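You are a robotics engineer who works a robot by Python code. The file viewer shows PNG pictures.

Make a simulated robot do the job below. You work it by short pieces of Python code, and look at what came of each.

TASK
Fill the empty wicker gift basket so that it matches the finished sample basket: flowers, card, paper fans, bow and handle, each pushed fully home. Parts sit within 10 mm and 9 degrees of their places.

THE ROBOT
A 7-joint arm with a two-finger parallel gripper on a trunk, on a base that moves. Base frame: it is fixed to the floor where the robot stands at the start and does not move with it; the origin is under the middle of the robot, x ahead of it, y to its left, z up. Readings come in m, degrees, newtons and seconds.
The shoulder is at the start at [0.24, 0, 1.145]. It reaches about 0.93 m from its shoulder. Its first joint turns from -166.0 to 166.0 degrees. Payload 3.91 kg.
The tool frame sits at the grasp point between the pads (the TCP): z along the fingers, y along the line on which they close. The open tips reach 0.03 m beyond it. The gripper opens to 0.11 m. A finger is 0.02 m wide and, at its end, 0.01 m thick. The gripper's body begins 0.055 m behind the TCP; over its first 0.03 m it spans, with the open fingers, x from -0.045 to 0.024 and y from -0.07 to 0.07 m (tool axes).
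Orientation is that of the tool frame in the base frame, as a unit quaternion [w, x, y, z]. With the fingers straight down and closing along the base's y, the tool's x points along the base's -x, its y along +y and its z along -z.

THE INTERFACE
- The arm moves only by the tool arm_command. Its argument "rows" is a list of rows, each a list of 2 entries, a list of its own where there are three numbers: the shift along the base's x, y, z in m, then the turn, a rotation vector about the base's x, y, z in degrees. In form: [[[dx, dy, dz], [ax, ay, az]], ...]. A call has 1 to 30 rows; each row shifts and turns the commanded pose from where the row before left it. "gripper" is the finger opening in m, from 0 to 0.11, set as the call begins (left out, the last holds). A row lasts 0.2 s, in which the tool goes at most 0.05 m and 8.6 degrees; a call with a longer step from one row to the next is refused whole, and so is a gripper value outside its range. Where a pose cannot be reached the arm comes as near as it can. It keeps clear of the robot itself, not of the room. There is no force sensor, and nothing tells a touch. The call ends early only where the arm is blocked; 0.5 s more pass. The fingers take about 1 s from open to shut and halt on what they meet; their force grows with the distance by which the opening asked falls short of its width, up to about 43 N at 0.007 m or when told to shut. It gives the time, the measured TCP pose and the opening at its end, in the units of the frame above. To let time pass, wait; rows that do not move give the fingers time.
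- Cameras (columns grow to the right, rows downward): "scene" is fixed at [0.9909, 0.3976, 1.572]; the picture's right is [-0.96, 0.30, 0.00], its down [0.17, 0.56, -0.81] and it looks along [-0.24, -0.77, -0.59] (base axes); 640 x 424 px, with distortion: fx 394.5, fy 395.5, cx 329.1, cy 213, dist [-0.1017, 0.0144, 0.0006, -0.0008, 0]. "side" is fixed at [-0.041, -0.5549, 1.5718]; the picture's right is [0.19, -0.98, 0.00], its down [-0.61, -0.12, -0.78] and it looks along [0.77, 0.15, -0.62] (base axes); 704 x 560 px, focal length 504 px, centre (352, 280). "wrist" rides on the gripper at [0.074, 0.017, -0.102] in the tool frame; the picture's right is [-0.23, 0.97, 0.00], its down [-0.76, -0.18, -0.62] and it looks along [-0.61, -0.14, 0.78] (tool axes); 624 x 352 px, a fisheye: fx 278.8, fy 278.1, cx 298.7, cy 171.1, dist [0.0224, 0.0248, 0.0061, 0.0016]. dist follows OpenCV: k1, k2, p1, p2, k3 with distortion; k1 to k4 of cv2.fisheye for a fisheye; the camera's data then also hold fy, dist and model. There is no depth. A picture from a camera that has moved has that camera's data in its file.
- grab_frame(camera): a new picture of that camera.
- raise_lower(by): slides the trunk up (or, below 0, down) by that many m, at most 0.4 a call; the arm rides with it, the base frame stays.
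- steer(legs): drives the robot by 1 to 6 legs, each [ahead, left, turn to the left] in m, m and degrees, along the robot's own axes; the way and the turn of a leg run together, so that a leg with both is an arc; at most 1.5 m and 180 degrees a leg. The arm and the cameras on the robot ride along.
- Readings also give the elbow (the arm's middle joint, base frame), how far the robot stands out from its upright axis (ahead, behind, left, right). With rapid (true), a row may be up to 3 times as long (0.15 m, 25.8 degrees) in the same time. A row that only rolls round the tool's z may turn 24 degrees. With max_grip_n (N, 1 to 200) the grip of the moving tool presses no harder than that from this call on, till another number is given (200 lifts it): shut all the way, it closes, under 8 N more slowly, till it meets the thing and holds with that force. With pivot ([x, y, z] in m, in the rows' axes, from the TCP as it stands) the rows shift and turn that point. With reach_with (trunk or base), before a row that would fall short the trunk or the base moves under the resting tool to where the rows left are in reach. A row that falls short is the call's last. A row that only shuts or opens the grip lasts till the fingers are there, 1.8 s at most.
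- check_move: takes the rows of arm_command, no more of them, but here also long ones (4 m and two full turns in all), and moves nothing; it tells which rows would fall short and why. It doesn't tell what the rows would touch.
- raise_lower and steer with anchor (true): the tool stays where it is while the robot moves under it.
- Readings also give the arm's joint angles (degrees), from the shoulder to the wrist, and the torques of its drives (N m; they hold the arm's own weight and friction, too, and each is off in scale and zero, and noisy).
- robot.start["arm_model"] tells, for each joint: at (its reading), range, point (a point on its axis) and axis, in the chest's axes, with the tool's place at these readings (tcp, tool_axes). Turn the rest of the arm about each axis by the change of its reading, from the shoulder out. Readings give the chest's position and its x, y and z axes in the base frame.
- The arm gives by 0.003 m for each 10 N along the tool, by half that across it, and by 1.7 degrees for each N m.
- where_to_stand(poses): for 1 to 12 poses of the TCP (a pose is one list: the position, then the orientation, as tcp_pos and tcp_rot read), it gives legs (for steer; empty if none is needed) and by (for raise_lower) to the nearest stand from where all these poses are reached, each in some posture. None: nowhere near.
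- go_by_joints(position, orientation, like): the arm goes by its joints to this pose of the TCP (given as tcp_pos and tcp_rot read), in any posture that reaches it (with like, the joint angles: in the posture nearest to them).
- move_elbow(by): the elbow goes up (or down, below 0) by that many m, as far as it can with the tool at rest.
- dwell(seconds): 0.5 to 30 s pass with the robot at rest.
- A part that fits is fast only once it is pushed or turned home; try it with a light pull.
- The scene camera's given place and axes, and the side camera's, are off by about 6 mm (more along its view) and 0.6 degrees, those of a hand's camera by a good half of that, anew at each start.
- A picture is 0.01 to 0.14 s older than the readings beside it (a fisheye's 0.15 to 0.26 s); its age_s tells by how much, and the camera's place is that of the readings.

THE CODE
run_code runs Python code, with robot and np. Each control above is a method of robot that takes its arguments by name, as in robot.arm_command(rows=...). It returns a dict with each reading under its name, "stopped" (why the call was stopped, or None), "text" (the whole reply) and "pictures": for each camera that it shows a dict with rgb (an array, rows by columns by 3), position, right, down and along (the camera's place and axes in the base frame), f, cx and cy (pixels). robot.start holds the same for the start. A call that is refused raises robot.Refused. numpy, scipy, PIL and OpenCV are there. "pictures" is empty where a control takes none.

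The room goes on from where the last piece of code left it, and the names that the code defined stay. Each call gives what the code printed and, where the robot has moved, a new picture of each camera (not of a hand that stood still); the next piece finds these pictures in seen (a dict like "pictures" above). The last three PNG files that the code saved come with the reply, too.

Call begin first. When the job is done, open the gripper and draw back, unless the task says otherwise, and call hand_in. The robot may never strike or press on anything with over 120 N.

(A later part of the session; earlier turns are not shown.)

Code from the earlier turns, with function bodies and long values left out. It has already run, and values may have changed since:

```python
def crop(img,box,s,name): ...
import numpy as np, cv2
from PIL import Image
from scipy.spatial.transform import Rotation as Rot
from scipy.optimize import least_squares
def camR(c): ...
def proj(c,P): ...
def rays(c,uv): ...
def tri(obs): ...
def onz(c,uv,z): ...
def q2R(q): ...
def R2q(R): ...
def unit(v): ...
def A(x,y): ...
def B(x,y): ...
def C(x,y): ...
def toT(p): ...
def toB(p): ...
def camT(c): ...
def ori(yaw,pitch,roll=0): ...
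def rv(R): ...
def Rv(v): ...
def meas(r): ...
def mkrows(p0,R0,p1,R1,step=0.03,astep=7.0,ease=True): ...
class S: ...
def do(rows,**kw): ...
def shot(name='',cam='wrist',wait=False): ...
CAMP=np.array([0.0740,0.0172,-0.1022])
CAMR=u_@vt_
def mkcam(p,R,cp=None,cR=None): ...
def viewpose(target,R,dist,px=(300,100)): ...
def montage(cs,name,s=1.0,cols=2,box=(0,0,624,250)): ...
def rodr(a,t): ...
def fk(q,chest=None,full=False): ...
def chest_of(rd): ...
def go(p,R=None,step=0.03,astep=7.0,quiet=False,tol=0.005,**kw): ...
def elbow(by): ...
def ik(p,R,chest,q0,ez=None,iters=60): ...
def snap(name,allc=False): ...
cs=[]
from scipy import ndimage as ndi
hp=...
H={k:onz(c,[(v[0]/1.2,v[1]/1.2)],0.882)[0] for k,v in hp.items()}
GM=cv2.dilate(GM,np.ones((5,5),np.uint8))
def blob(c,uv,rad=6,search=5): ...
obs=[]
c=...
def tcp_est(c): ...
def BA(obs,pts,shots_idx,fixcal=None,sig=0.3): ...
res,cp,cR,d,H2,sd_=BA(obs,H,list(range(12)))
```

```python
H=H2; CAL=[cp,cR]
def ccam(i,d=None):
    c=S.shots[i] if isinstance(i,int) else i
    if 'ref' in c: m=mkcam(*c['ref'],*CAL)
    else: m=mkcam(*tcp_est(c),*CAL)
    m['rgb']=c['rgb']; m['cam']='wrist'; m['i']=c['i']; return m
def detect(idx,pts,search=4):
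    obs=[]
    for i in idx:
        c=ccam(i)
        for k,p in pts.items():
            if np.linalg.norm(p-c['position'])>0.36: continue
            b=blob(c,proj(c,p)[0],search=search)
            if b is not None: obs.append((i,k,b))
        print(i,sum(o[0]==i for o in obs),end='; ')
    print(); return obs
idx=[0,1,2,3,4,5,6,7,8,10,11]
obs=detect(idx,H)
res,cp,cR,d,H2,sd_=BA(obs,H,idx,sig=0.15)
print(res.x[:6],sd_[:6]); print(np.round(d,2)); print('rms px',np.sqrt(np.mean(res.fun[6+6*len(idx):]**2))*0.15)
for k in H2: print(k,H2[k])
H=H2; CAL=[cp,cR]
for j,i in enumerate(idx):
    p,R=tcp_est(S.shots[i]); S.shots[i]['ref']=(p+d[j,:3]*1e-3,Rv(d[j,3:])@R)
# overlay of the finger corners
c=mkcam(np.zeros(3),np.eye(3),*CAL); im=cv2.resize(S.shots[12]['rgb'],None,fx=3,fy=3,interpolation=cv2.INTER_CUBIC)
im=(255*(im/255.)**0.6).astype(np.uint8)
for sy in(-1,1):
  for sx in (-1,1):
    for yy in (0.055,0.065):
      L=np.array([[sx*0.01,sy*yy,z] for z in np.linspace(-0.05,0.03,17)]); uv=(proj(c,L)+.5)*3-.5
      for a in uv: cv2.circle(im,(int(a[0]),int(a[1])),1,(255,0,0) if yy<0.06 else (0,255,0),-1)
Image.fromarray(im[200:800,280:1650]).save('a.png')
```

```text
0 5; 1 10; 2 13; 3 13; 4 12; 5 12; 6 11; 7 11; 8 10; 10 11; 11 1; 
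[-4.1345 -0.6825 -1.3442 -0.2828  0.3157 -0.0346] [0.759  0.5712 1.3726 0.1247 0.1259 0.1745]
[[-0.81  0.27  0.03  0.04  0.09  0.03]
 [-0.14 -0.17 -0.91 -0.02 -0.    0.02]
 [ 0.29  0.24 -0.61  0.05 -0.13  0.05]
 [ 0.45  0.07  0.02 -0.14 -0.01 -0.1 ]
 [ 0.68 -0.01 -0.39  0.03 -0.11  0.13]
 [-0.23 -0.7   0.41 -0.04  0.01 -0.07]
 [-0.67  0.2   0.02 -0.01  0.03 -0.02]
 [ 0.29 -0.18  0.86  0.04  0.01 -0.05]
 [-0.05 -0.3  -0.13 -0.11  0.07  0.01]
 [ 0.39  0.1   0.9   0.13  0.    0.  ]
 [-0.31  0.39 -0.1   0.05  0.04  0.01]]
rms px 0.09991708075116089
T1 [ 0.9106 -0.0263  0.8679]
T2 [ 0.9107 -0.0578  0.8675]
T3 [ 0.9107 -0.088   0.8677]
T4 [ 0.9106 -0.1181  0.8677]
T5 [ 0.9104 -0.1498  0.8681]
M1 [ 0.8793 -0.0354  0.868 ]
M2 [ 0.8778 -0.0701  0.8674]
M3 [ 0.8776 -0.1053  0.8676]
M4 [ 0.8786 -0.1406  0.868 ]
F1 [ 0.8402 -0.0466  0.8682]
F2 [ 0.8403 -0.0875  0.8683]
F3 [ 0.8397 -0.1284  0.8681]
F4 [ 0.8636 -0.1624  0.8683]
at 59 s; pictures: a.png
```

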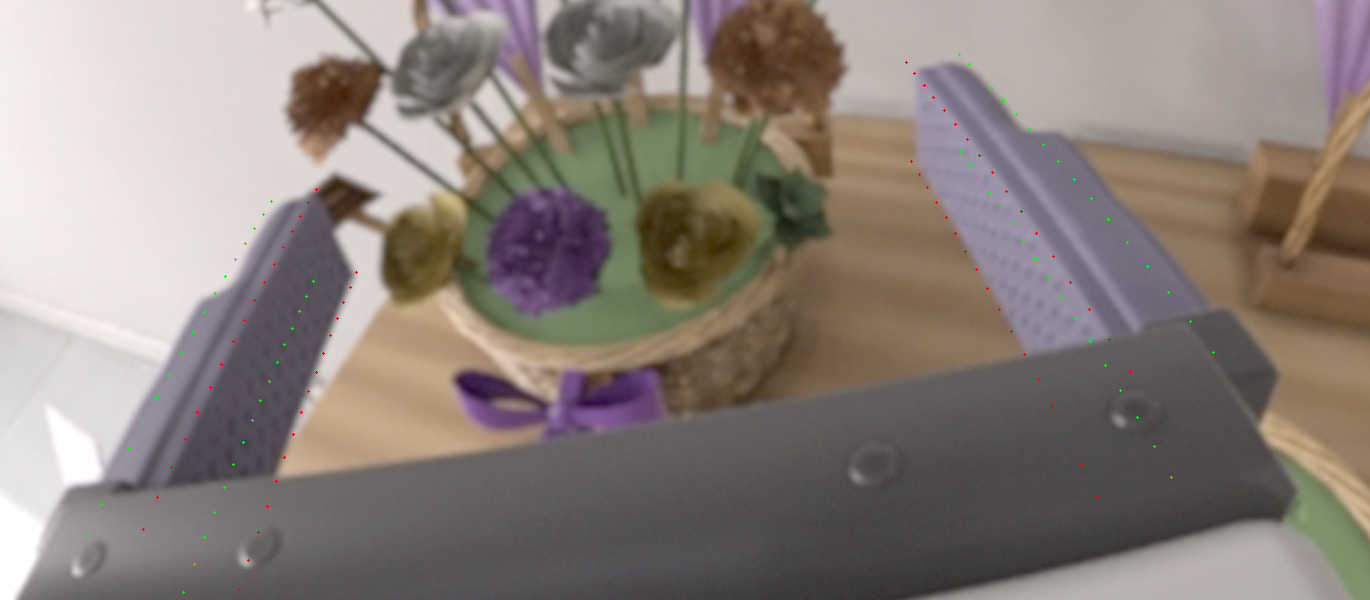

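```python
names=['T1','T2','T3','T4','T5','M1','M2','M3','M4','F1','F2','F3','F4','card']
v12=[(380,113),(440,70),(525,18),(648,30),(752,50),(408,200),(485,176),(592,162),(705,170),(468,300),(552,300),(652,296),(715,272),(418,265)]
v13=[(355,203),(440,132),(543,62),(668,62),(765,72),(442,288),(538,233),(660,197),(762,182),(538,380),(645,357),(743,317),(775,285),(442,373)]
v14=[(390,212),(480,117),(577,36),(678,27),(750,30),(525,283),(620,202),(717,150),(783,124),(650,347),(730,300),(790,245),None,(540,372)]
SH={}
for j,n in enumerate(names):
    o=[(ccam(i),(np.array(v[j])+.5)/2-.5) for i,v in ((12,v12),(13,v13),(14,v14)) if v[j] is not None]
    SH[n],r_=tri(o); print(n,SH[n],np.round(r_,1))
```

```text
T1 [1.0469 0.326  1.0294] [-0.5  1.4  0.9 -0.7 -0.7 -0.2]
T2 [1.056  0.2609 1.0532] [-0.3 -0.   0.3 -0.4 -0.1  0.4]
T3 [1.0693 0.194  1.0732] [-0.2  0.8  0.6 -0.3 -0.5 -0.4]
T4 [1.0843 0.1246 1.0532] [-0.3  0.2  0.6 -0.3 -0.4  0.2]
T5 [1.0915 0.0661 1.0349] [ 0.1  1.  -0.2 -0.5 -0.1 -0.5]
M1 [0.9937 0.2748 0.9874] [ 1.   1.5 -1.5  0.1  0.2 -1.2]
M2 [1.0047 0.2133 1.0006] [-0.5 -0.2  0.7  0.  -0.3  0.2]
M3 [1.0169 0.1465 1.0006] [-0.5  0.8  0.9 -0.5 -0.8 -0.2]
M4 [1.0331 0.0866 0.9888] [-0.4 -0.7  1.  -0.1 -0.4  0.9]
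F1 [0.9608 0.2295 0.9359] [-0.9 -1.   1.5  0.2 -0.6  0.5]
F2 [0.9711 0.1721 0.9308] [-0.1  1.  -0.1 -0.9 -0.1  0. ]
F3 [0.9895 0.1134 0.9289] [ 0.3 -1.2 -0.2 -0.1  0.7  1.3]
F4 [1.0242 0.0848 0.9187] [-0.  -0.1  0.   0.1]
card [0.9801 0.2895 0.9373] [-1.7  2.2  2.1 -0.7 -1.6 -0.9]
at 59 s; pictures: none, as the robot has not moved
```

```python
cs=[]
go([0.93,0.0,1.05],ori(35,15)); cs.append(snap('s'))
go([0.88,0.05,0.99],ori(28,-5)); cs.append(snap('s'))
go([0.86,0.06,1.03],ori(20,0)); 
go([0.86,0.14,1.05],ori(8,-10)); cs.append(snap('s'))
montage(cs,'a.png',2.2,cols=1)
```

```text
at [ 0.9288 -0.0009  1.0489] err [-1.2 -0.9 -1.1] [-0.12  0.05 -0.23] gap 0.11 q [-53.2, 109.7, 82.1, 93.0, 143.0, 78.8, -80.2] elb [0.48 0.1  1.05]
CHECK: would fall short: row 5 (row 5: joint 2, 5 at its end (1 is at the shoulder); short by 0.01 m and 3.0 degrees; another posture of the arm reaches the last pose; with reach_with the robot looks for a place from which the rows are in reach)
Traceback (most recent call last):
  File "code17", line 4, in <module>
    go([0.88,0.05,0.99],ori(28,-5)); cs.append(snap('s'))
    ~~^^^^^^^^^^^^^^^^^^^^^^^^^^^^^
  File "code10", line 7, in go
    print('CHECK:',ck['text']); raise RuntimeError('not reachable')
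                                ^^^^^^^^^^^^^^^^^^^^^^^^^^^^^^^^^^^
RuntimeError: not reachable
at 62 s; pictures: scene, wrist, side
```

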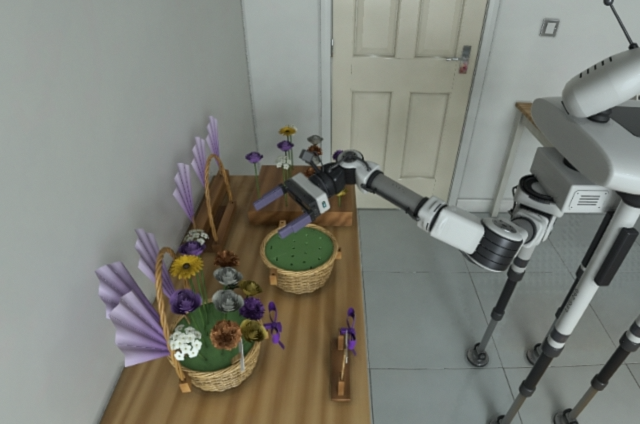

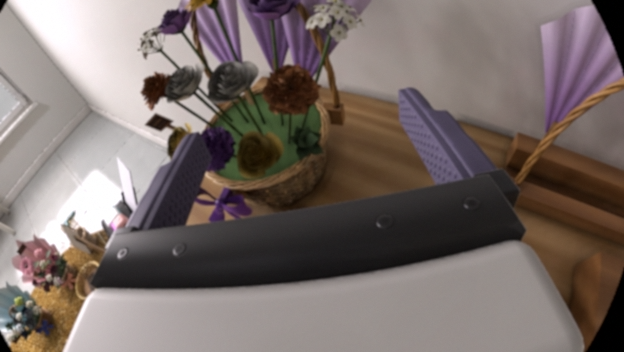

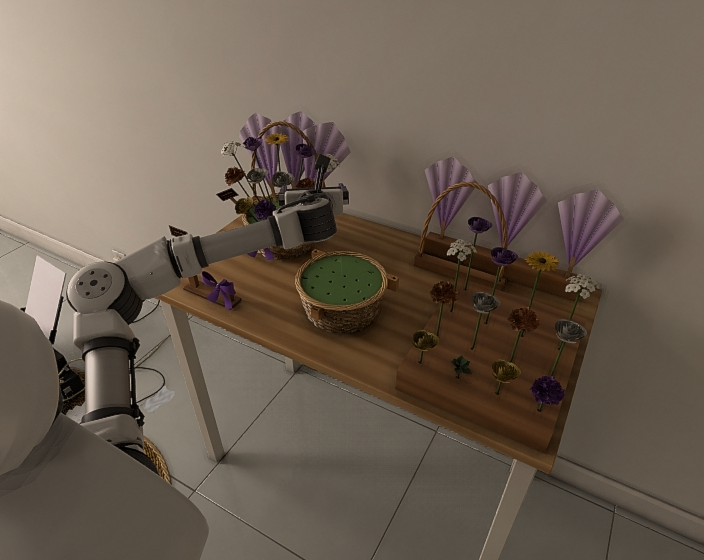

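```python
go([0.93,-0.03,1.05],ori(22,20,85)); cs.append(snap('s'))
go([1.02,-0.02,1.02],ori(25,20,90)); cs.append(snap('s'))
go([0.90,0.0,1.02],ori(10,15,80)); 
go([0.88,0.07,1.03],ori(0,10,70)); cs.append(snap('s'))
montage(cs,'a.png',1.6,cols=2,box=(60,0,560,240))
```

```text
at [ 0.9306 -0.0312  1.0492] err [ 0.6 -1.2 -0.8] [-0.15  0.24 -0.03] gap 0.11 q [-56.1, 110.5, 80.1, 94.9, 133.2, 68.1, 12.3] elb [0.46 0.11 1.06]
at [ 1.0191 -0.0224  1.0173] err [-0.9 -2.4 -2.7] [ 0.03  0.09 -0.12] gap 0.11 q [-42.9, 107.5, 87.9, 74.3, 136.6, 61.9, 19.4] elb [0.52 0.06 1.04]
at [0.9013 0.0009 1.0177] err [ 1.3  0.9 -2.3] [ 0.04 -0.02 -0.15] gap 0.11 q [-68.5, 102.6, 78.2, 105.4, 139.3, 53.1, 12.3] elb [0.41 0.16 1.01]
at [0.8815 0.0683 1.0283] err [ 1.5 -1.7 -1.7] [ 0.11 -0.21  0.17] gap 0.11 q [-78.6, 96.6, 75.1, 103.3, 129.9, 34.5, 20.8] elb [0.35 0.19 0.98]
at 71 s; pictures: scene, wrist, side, a.png
```

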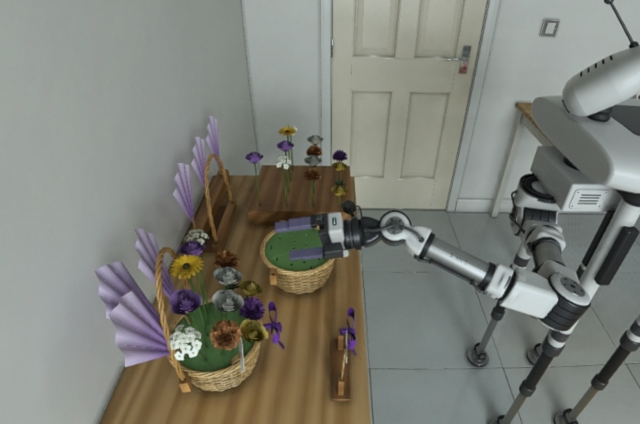

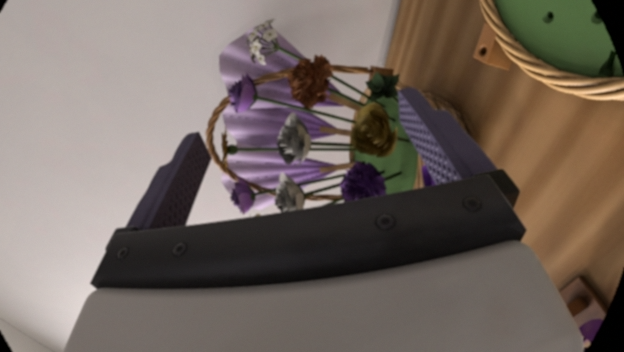

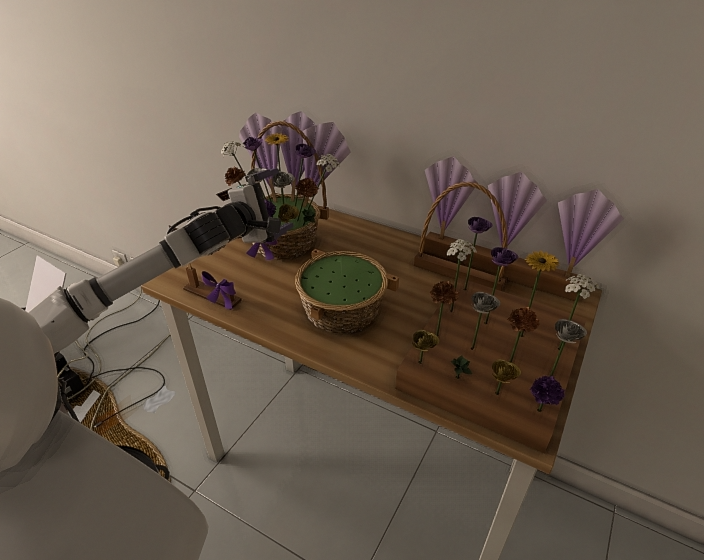

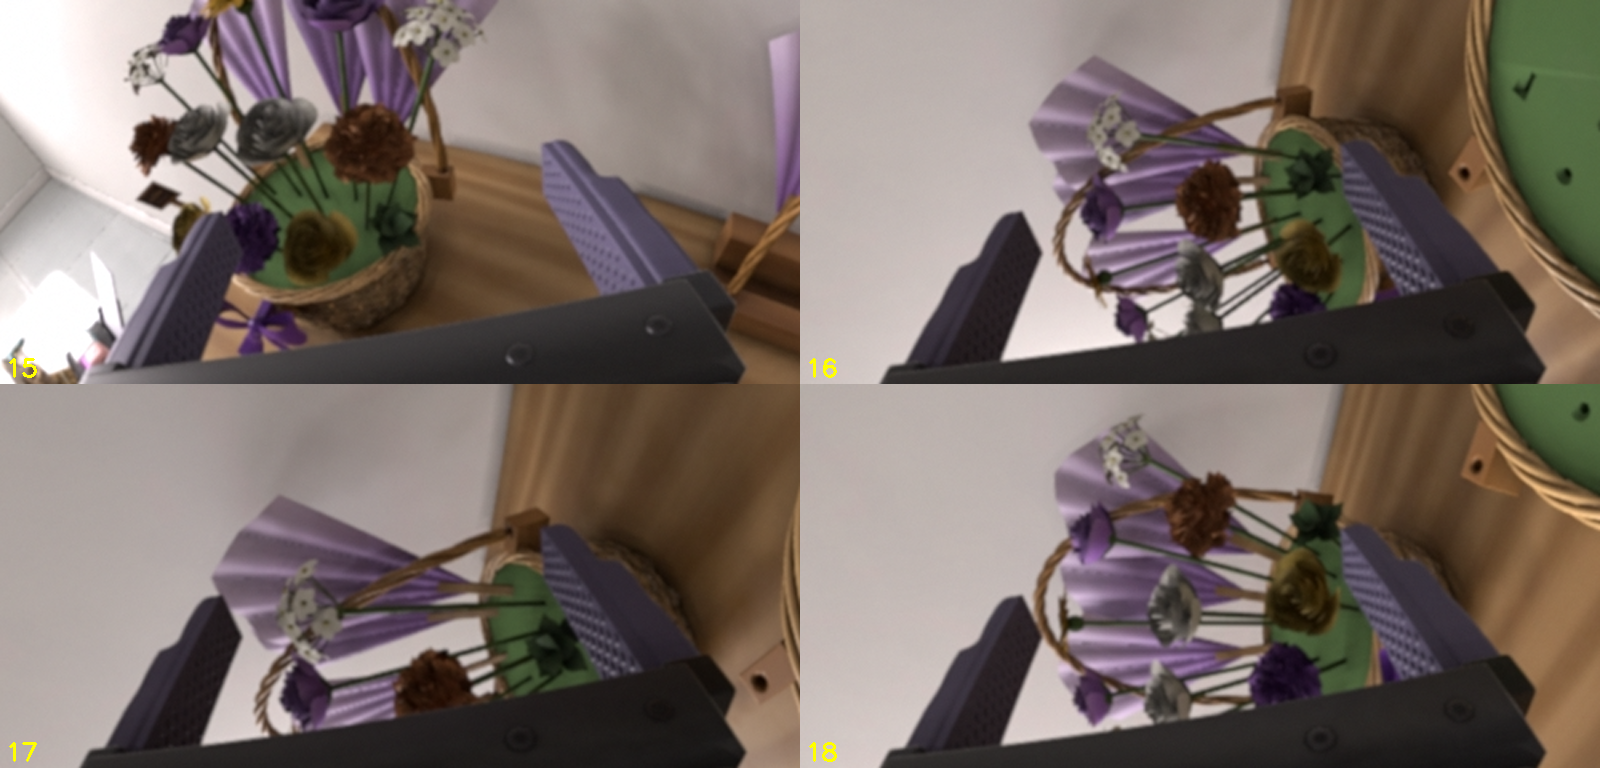

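```python
cs=[]
go([0.80,0.07,1.05],ori(0,25,0)); 
go([0.76,0.17,1.02],ori(0,25,0)); cs.append(snap('cardbow'))
go([0.69,0.19,0.96],ori(0,5,0)); cs.append(snap('cardbow'))
go([0.70,0.08,0.97],ori(10,25,20)); cs.append(snap('cardbow'))
montage(cs,'a.png',2.2,cols=1)
```

```text
at [0.7998 0.0679 1.0474] err [-0.2 -2.1 -2.6] [ 0.18  0.03 -0.12] gap 0.11 q [-80.9, 90.5, 57.9, 109.2, 109.5, 62.5, -30.0] elb [0.33 0.2  0.95]
at [0.7622 0.169  1.0177] err [ 2.2 -1.  -2.3] [-0.14  0.04 -0.03] gap 0.11 q [-90.3, 82.7, 57.7, 106.3, 102.4, 59.4, -13.3] elb [0.28 0.21 0.91]
at [0.6908 0.1878 0.9604] err [ 0.8 -2.2  0.4] [0.16 0.12 0.18] gap 0.11 q [-104.7, 60.3, 61.1, 120.8, 109.1, 43.1, -2.7] elb [0.2  0.16 0.76]
at [0.7003 0.0783 0.9686] err [ 0.3 -1.7 -1.4] [-0.05 -0.2   0.24] gap 0.11 q [-95.7, 80.1, 61.7, 132.3, 122.7, 68.8, -23.7] elb [0.24 0.2  0.88]
at 80 s; pictures: scene, wrist, side, a.png
```

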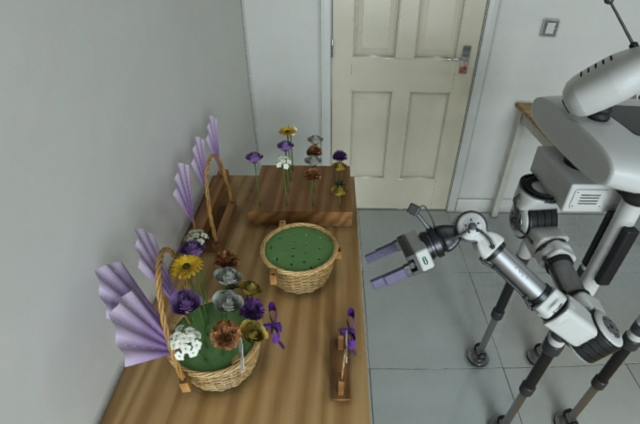

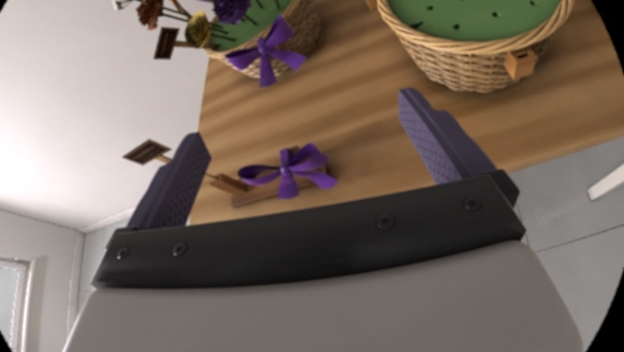

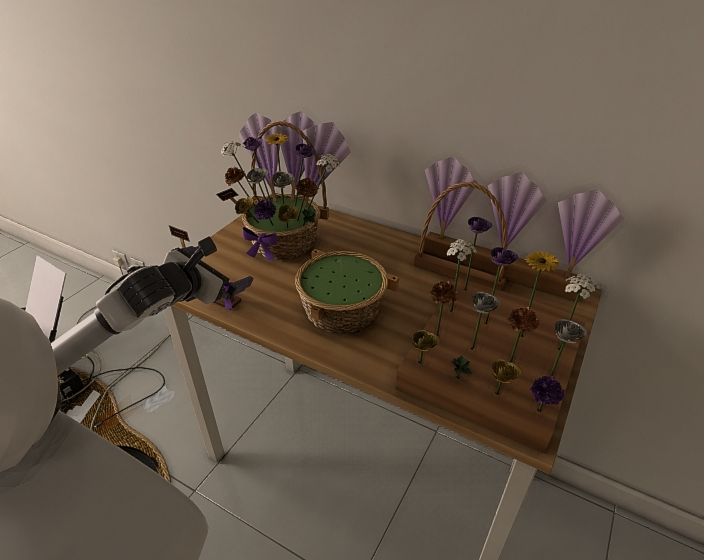

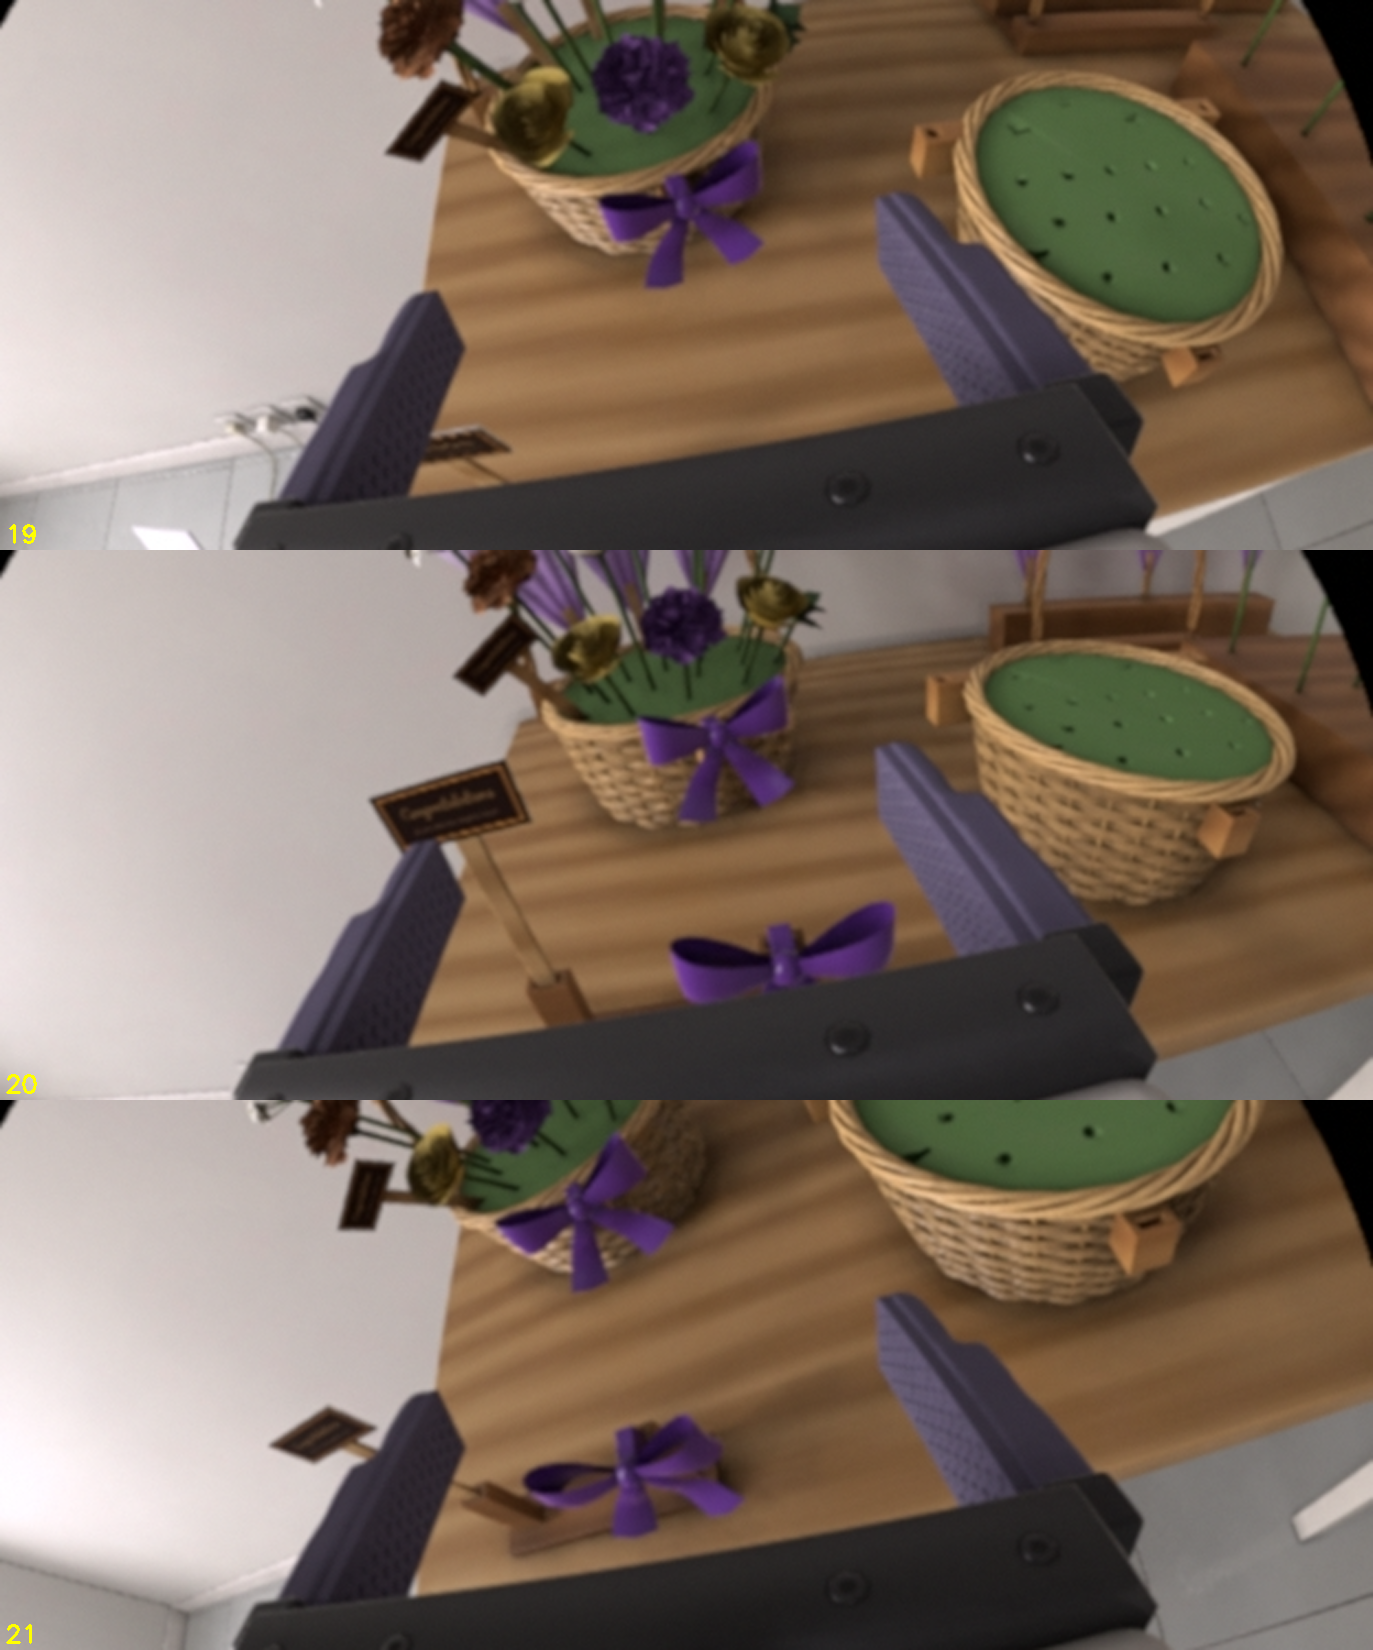

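```python
cs=[]
go([0.74,-0.02,1.06],ori(0,30,0)); elbow(0.10)
go([0.90,-0.20,1.03],ori(-30,20,-70)); cs.append(snap('rack',True))
go([0.80,-0.23,1.03],ori(-35,15,0)); cs.append(snap('rack'))
go([0.72,-0.36,1.03],ori(-10,12,0)); cs.append(snap('rack',True))
montage(cs,'a.png',2.2,cols=1)
```

```text
at [ 0.7407 -0.0222  1.0583] err [ 0.7 -2.2 -1.7] [ 0.23 -0.26  0.11] gap 0.11 q [-77.7, 91.9, 50.9, 122.0, 108.9, 78.1, -43.0] elb [0.35 0.2  0.96]
elbow [0.2835 0.1848 1.0562] [-89.1, 108.4, 59.9, 121.8, 99.6, 59.0, -48.1] [ 0.5 -2.2 -1.8]
at [ 0.9016 -0.2005  1.0261] err [ 1.6 -0.5 -3.9] [-0.12 -0.32 -0.06] gap 0.11 q [-54.6, 95.1, 69.0, 100.4, 105.3, 42.9, -94.6] elb [0.48 0.12 0.97]
at [ 0.8009 -0.2313  1.0296] err [ 0.9 -1.3 -0.4] [ 0.02 -0.14 -0.16] gap 0.11 q [-68.0, 105.3, 73.6, 120.3, 112.0, 28.6, -45.0] elb [0.41 0.16 1.03]
at [ 0.7226 -0.3639  1.0297] err [ 2.6 -3.9 -0.3] [-0.02 -0.18  0.11] gap 0.11 q [-38.6, 110.3, 72.1, 132.5, 141.4, 86.0, -90.4] elb [0.53 0.03 1.06]
at 92 s; pictures: scene, wrist, side, a.png
```

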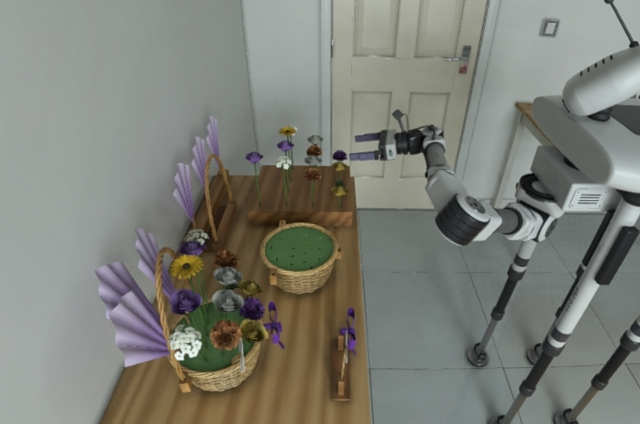

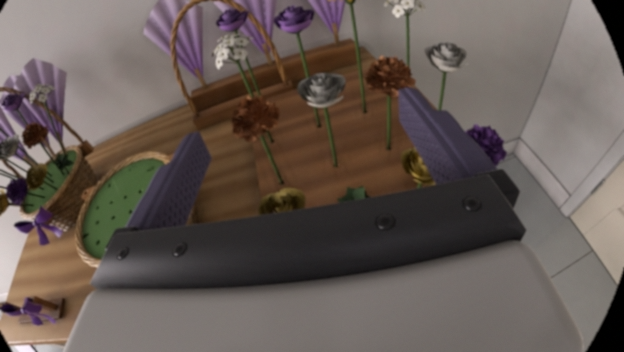

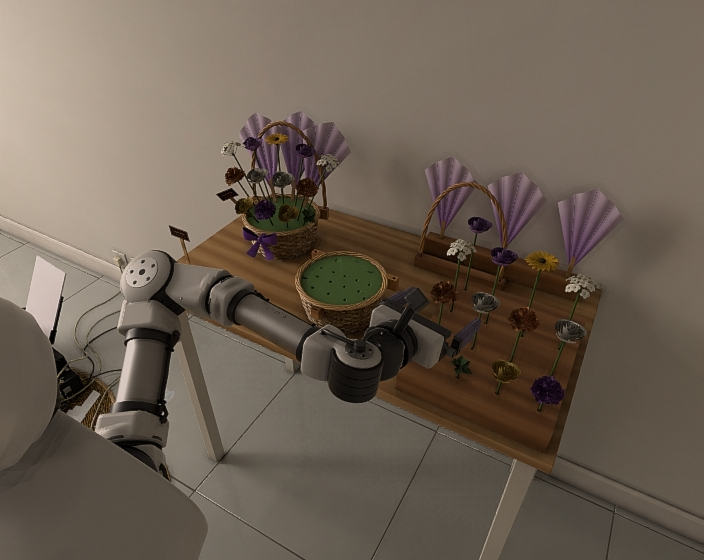

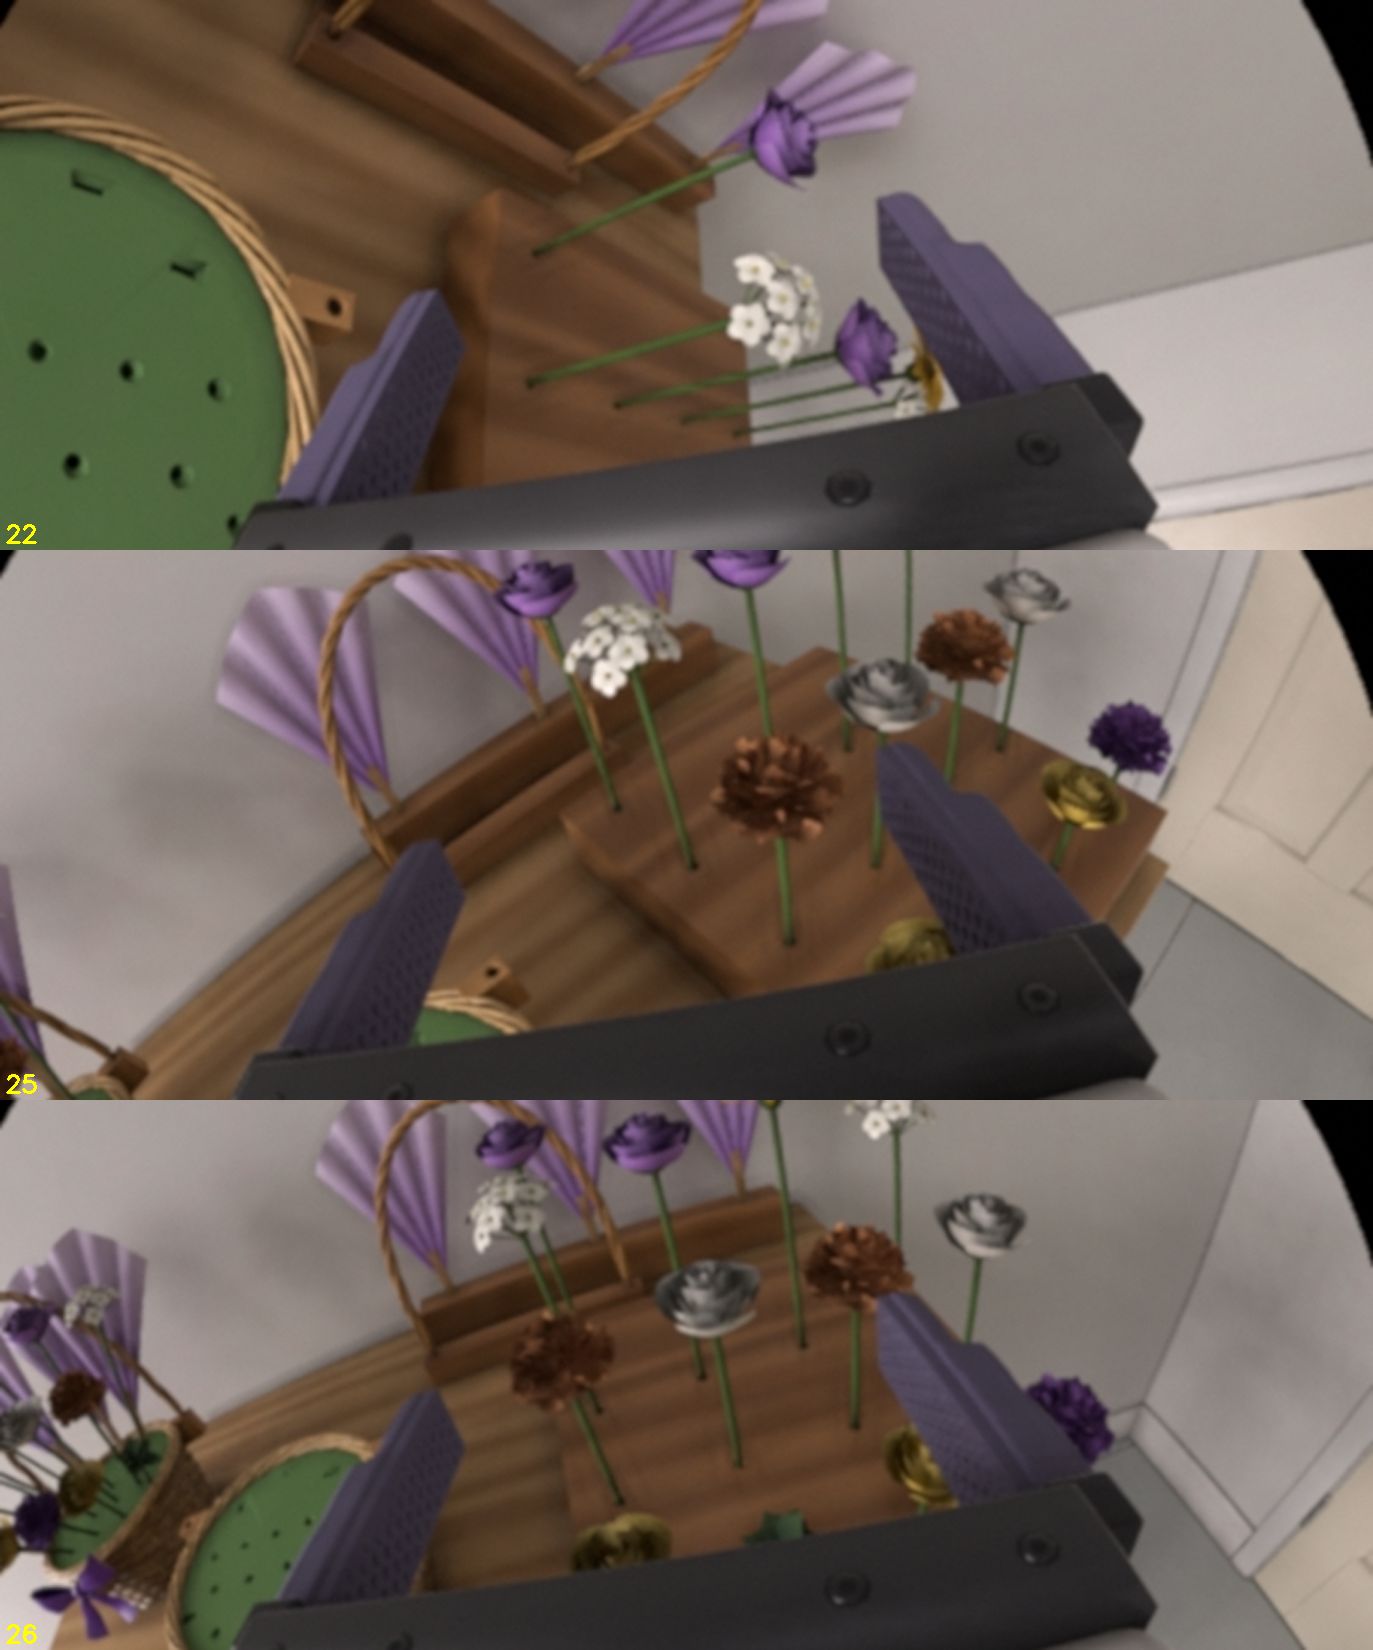

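```python
cs=[]
go([0.72,-0.50,1.04],ori(-10,15,0),tol=0.008); cs.append(snap('rack',True))
go([0.70,-0.58,1.0],ori(-10,20,0),tol=0.008); cs.append(snap('rack'))
go([0.68,-0.45,0.96],ori(-15,15,0),tol=0.008); cs.append(snap('rack',True))
go([0.70,-0.29,0.96],ori(-30,15,0),tol=0.008); cs.append(snap('rack'))
montage(cs,'a.png',1.8,cols=1)
for c in S.shots[12:]:
    if c['cam']!='wrist': continue
    p,R=tcp_est(c); pf,Rf=fk(c['rd']['joint angles'],chest_of(c['rd']))
    print(c['i'],np.round(c['cmd'][0],2),np.round((p-c['cmd'][0])*1e3,1),np.round((pf-c['cmd'][0])*1e3,1),np.round(rv(R@c['cmd'][1].T),2),toT(c['rd']['chest position']))
```

```text
at [ 0.7222 -0.5027  1.0389] err [ 2.2 -2.7 -1.1] [ 0.02 -0.06 -0.15] gap 0.11 q [-12.6, 111.2, 77.3, 114.4, 140.7, 94.3, -88.9] elb [ 0.58 -0.11  1.06]
at [ 0.7017 -0.5828  0.9988] err [ 1.7 -2.8 -1.2] [-0.03 -0.33  0.  ] gap 0.11 q [1.9, 109.1, 83.3, 105.2, 140.1, 97.6, -91.5] elb [ 0.59 -0.19  1.05]
at [ 0.6805 -0.451   0.9586] err [ 0.5 -1.  -1.4] [-0.08  0.26  0.27] gap 0.11 q [-22.4, 105.6, 81.5, 132.9, 147.2, 93.9, -95.9] elb [ 0.59 -0.05  1.03]
at [ 0.7029 -0.2934  0.9606] err [ 2.9 -3.4  0.6] [-0.04 -0.34 -0.09] gap 0.11 q [-63.9, 96.3, 74.4, 143.2, 141.8, 53.1, -72.9] elb [0.44 0.15 0.98]
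12 [0.85 0.06 1.07] [ 1.6 -1.4 -1.2] [ 0.8 -2.4  1.4] [ 0.19  0.14 -0.07] [ 0.1508 -0.1554  0.9282]
13 [0.85 0.17 1.07] [ 0.4  1.  -1.8] [ 1.2 -0.4 -0.9] [-0.08  0.18  0.13] [ 0.1519 -0.156   0.9258]
14 [0.86 0.27 1.08] [-0.2 -2.  -2. ] [ 0.1 -1.9 -1.6] [0.24 0.16 0.05] [ 0.1519 -0.156   0.9263]
15 [0.93 0.   1.05] [-1.7 -0.6 -0.7] [-1.8 -0.1 -1.1] [-0.1   0.03  0.  ] [ 0.1505 -0.1549  0.9238]
16 [ 0.93 -0.03  1.05] [ 0.6 -0.5 -0.7] [ 0.5 -0.7 -1.4] [-0.2   0.08  0.06] [ 0.1509 -0.1556  0.9277]
17 [ 1.02 -0.02  1.02] [-0.7 -1.8 -2.7] [-1.1 -2.7 -1.8] [-0.05 -0.03 -0.15] [ 0.1509 -0.1556  0.9277]
18 [0.88 0.07 1.03] [ 2.1 -2.3 -1.6] [ 1.8 -2.3 -1.2] [ 0.11 -0.14  0.11] [ 0.1509 -0.1556  0.9277]
19 [0.76 0.17 1.02] [ 2.5 -1.8 -2.2] [ 0.9 -2.2 -0.4] [-0.11 -0.03 -0.11] [ 0.1504 -0.156   0.9362]
20 [0.69 0.19 0.96] [ 0.5 -2.4 -0.3] [ 1.8 -2.3 -1.2] [0.12 0.16 0.31] [ 0.1516 -0.1551  0.9272]
21 [0.7  0.08 0.97] [ 0.2 -1.3 -1.7] [ 0.5 -0.8 -2. ] [-0.04 -0.23  0.27] [ 0.1516 -0.1551  0.9272]
22 [ 0.9  -0.2   1.03] [ 1.6 -1.6 -3.4] [ 1.6  0.8 -1.9] [-0.06 -0.21 -0.05] [ 0.151  -0.1544  0.9271]
25 [ 0.8  -0.23  1.03] [ 1.1 -2.  -1.3] [ 1.8 -1.3  0.1] [-0.08 -0.21  0.03] [ 0.151  -0.1544  0.9274]
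26 [ 0.72 -0.36  1.03] [ 2.  -4.  -0.7] [ 1.9 -3.7  0.6] [ 0.05 -0.1   0.11] [ 0.1514 -0.1548  0.9296]
29 [ 0.72 -0.5   1.04] [ 2.6 -2.2 -2. ] [ 2.8 -1.  -1. ] [-0.01 -0.14 -0.07] [ 0.1513 -0.1551  0.9265]
32 [ 0.7  -0.58  1.  ] [ 1.8 -2.3 -1.4] [ 1.4 -2.3 -1.3] [-0.02 -0.3   0.  ] [ 0.1513 -0.1551  0.9265]
33 [ 0.68 -0.45  0.96] [ 1.  -0.5 -1.7] [ 1.1 -1.6 -1.7] [-0.07  0.21  0.28] [ 0.1519 -0.1559  0.9275]
36 [ 0.7  -0.29  0.96] [ 2.2 -3.9 -0.1] [ 2.6 -3.4 -0.1] [ 0.01 -0.36 -0.08] [ 0.1519 -0.1559  0.9272]
at 101 s; pictures: scene, wrist, side, a.png
```

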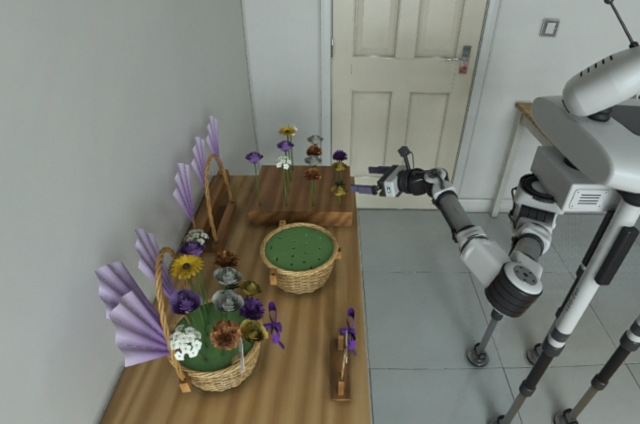

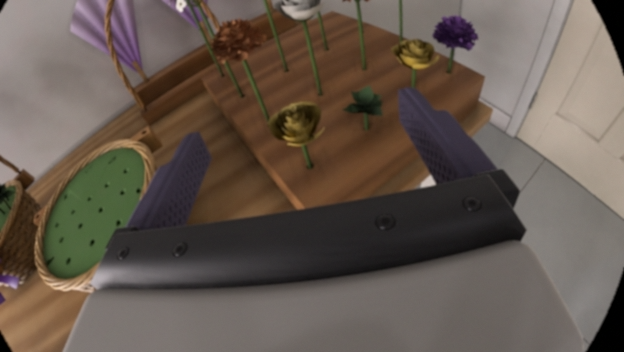

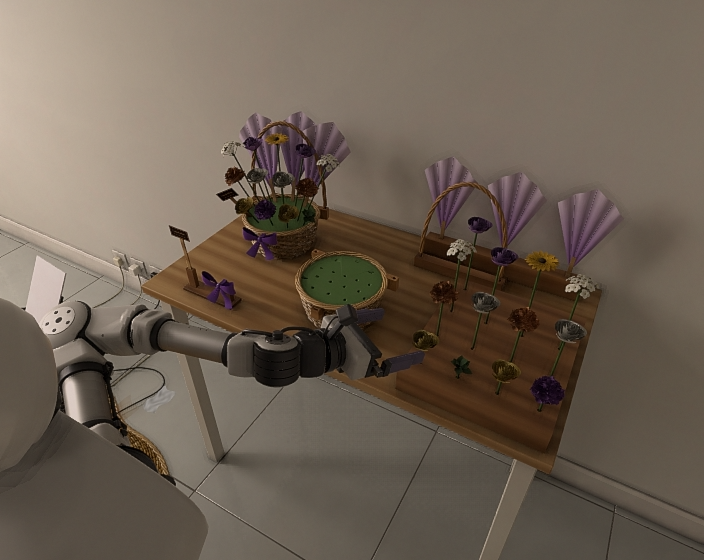

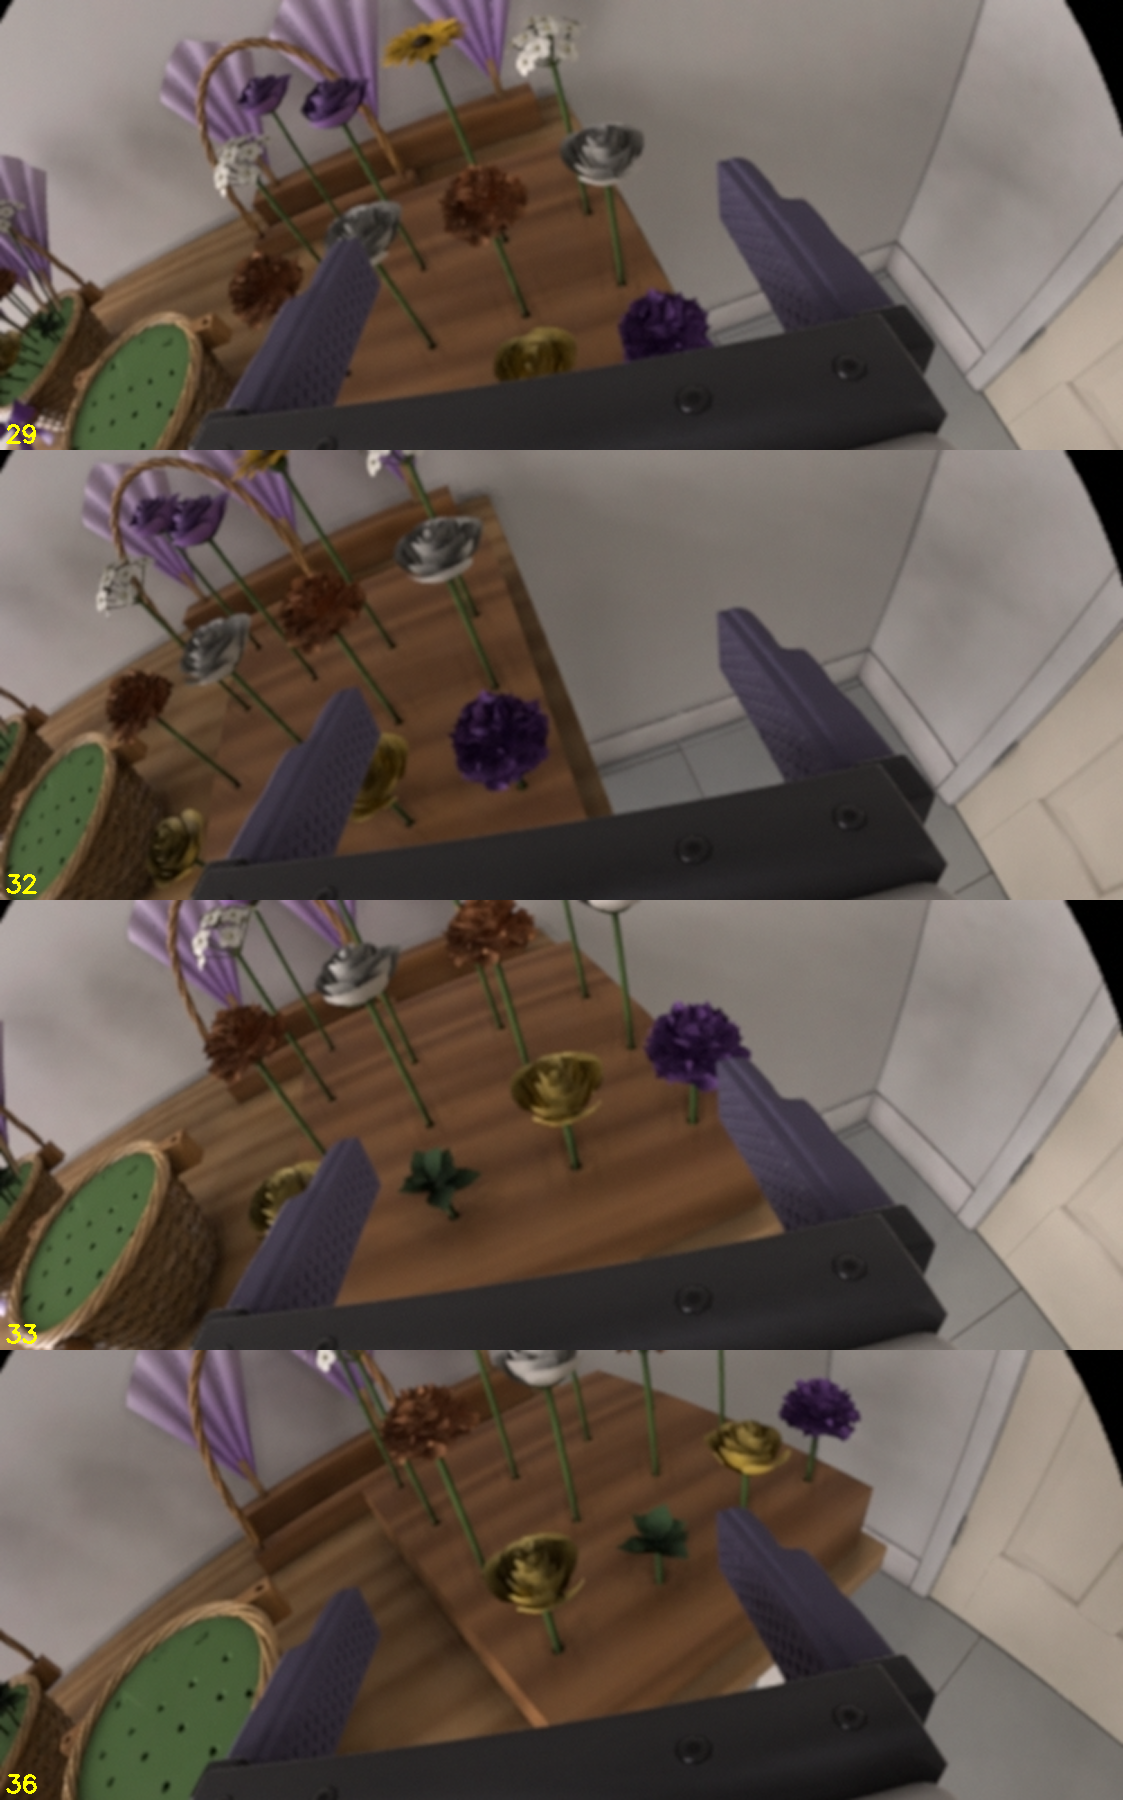

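```python
rb={26:(2.2,{'10':(621,402),'11':(739,366),'12':(855,327),'20':(600,311),'21':(702,279),'22':(802,246)}),
25:(2.2,{'30':(617,258),'20':(693,316),'10':(789,392),'11':(876,315),'13':(1000,198),'22':(847,199)}),
33:(1.8,{'01':(454,317),'02':(575,267),'03':(693,222),'11':(430,226),'13':(630,148),'20':(332,200),'30':(332,150),'21':(414,162),'22':(500,127),'23':(585,96)}),
36:(1.8,{'00':(558,301),'01':(660,231),'03':(809,129),'11':(576,170),'12':(656,123),'20':(435,173),'21':(515,127),'22':(587,89),'30':(400,136)}),
29:(1.8,{'11':(432,347),'12':(526,316),'13':(621,284),'21':(423,270),'23':(588,212)}),
32:(1.8,{'02':(410,374),'10':(237,334),'12':(399,271),'21':(314,228),'22':(392,195),'23':(475,164)}),
22:(2.2,{'30':(535,252),'20':(529,383),'21':(617,404),'22':(683,421),'23':(734,434)})}
rh={26:(2.2,{'10':(562,258),'11':(708,197),'12':(858,168),'13':(982,123),'20':(510,110),'30':(510,44),'21':(648,42)}),
25:(2.2,{'30':(538,38),'20':(622,98),'10':(778,236),'11':(883,145),'12':(965,97),'13':(1027,45),'02':(1083,243),'03':(1131,186)}),
33:(1.8,{'01':(438,275),'02':(556,188),'03':(696,143),'10':(245,138),'11':(357,72),'12':(488,33)}),
36:(1.8,{'00':(532,222),'01':(656,183),'02':(749,95),'03':(820,58),'10':(427,70)}),
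29:(1.8,{'20':(240,165),'30':(263,95),'21':(333,102),'22':(422,42),'23':(546,44),'13':(602,153),'12':(483,203),'10':(265,287)}),
32:(1.8,{'03':(500,289),'13':(439,99),'00':(178,395)}),
22:(2.2,{'30':(783,140),'20':(775,305),'21':(868,345),'22':(925,375),'23':(912,402)})}
def tri_all(tab):
    out={}
    for k in sorted({k for s,d in tab.values() for k in d}):
        o=[(ccam(i),(np.array(d[k])+.5)/s-.5) for i,(s,d) in tab.items() if k in d]
        if len(o)>1: out[k],r_=tri(o); print(k,out[k],len(o),np.round(np.abs(r_).max(),1))
    return out
RB=tri_all(rb); print(); RH=tri_all(rh)
print(onz(ccam(36),[(558/1.8,301/1.8)],0.826))
```

```text
01 [ 0.7839 -0.4059  0.8364] 2 0.0
02 [ 0.787  -0.4813  0.8332] 2 0.2
03 [ 0.7805 -0.5555  0.8395] 2 0.1
10 [ 0.8716 -0.3306  0.8352] 3 1.3
11 [ 0.8695 -0.4063  0.8359] 5 0.6
12 [ 0.8704 -0.4835  0.8359] 4 0.9
13 [ 0.8681 -0.5574  0.8376] 3 0.8
20 [ 0.9565 -0.331   0.8352] 5 0.6
21 [ 0.9566 -0.407   0.8355] 6 0.9
22 [ 0.9567 -0.4832  0.8357] 6 1.0
23 [ 0.9573 -0.5591  0.8356] 4 0.6
30 [ 1.0422 -0.3316  0.8353] 4 0.7

00 [ 0.7919 -0.3326  0.8908] 2 0.1
01 [ 0.7884 -0.4094  0.8685] 2 0.5
02 [ 0.7825 -0.481   0.8979] 3 0.4
03 [ 0.7821 -0.5594  0.8943] 4 1.2
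10 [ 0.871  -0.3336  0.9501] 5 1.8
11 [ 0.8717 -0.4081  0.9564] 3 0.8
12 [ 0.87   -0.4843  0.95  ] 4 1.0
13 [ 0.8707 -0.5607  0.9571] 4 1.4
20 [ 0.958  -0.327   0.9948] 4 1.3
21 [ 0.9591 -0.41    1.008 ] 3 0.8
22 [ 0.9552 -0.4806  1.0234] 2 0.6
23 [ 0.9564 -0.5563  0.9946] 2 0.3
30 [ 1.0451 -0.3343  1.0073] 4 0.6
[[ 0.7913 -0.3328  0.826 ]]
at 101 s; pictures: none, as the robot has not moved
```

```python
def rect(c,org,e1,e2,w,h,res,mask=True,gm=None):
    # picture of a plane: columns along e1, rows along e2, centred at org
    a=(np.arange(int(w/res))-(int(w/res)-1)/2)*res; b=(np.arange(int(h/res))-(int(h/res)-1)/2)*res
    Aa,Bb=np.meshgrid(a,b); P=np.asarray(org)+Aa[...,None]*np.asarray(e1)+Bb[...,None]*np.asarray(e2)
    uv=proj(c,P.reshape(-1,3)).reshape(len(b),len(a),2).astype(np.float32)
    im=cv2.remap(c['rgb'],uv[...,0],uv[...,1],cv2.INTER_CUBIC)
    ok=(uv[...,0]>1)&(uv[...,1]>1)&(uv[...,0]<c['rgb'].shape[1]-2)&(uv[...,1]<c['rgb'].shape[0]-2)
    if c.get('cam')=='wrist' and mask: ok&=cv2.remap(GM if gm is None else gm,uv[...,0],uv[...,1],cv2.INTER_NEAREST)==0
    return im,ok
def avgrect(cams,org,e1,e2,w,h,res):
    acc=0;n=0
    for c in cams:
        im,ok=rect(c,org,e1,e2,w,h,res); acc=acc+im*ok[...,None].astype(float); n=n+ok
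    return (acc/np.maximum(n,1)[...,None]).astype(np.uint8)
def gam(im,g=0.7): return (255*(np.clip(im,0,255)/255.)**g).astype(np.uint8)
cams=[ccam(i) for i in (1,2,3,4,5,6,7,8,10)]
im=avgrect(cams,[0.90,-0.088,0.870],[0,-1,0],[-1,0,0],0.20,0.20,0.00016)
Image.fromarray(gam(im)).save('a.png')
ims=[np.hstack([avgrect(cams,[H[k][0],H[k][1],z],[0,-1,0],[-1,0,0],0.016,0.016,0.00008) for k in ('T1','T3','T5','M2','F1','F2','F4')]) for z in (0.868,0.869,0.870,0.871,0.872)]
Image.fromarray(np.clip((np.vstack(ims).astype(float))*2,0,255).astype(np.uint8)).save('b.png')
```

```text
at 101 s; pictures: a.png, b.png
```

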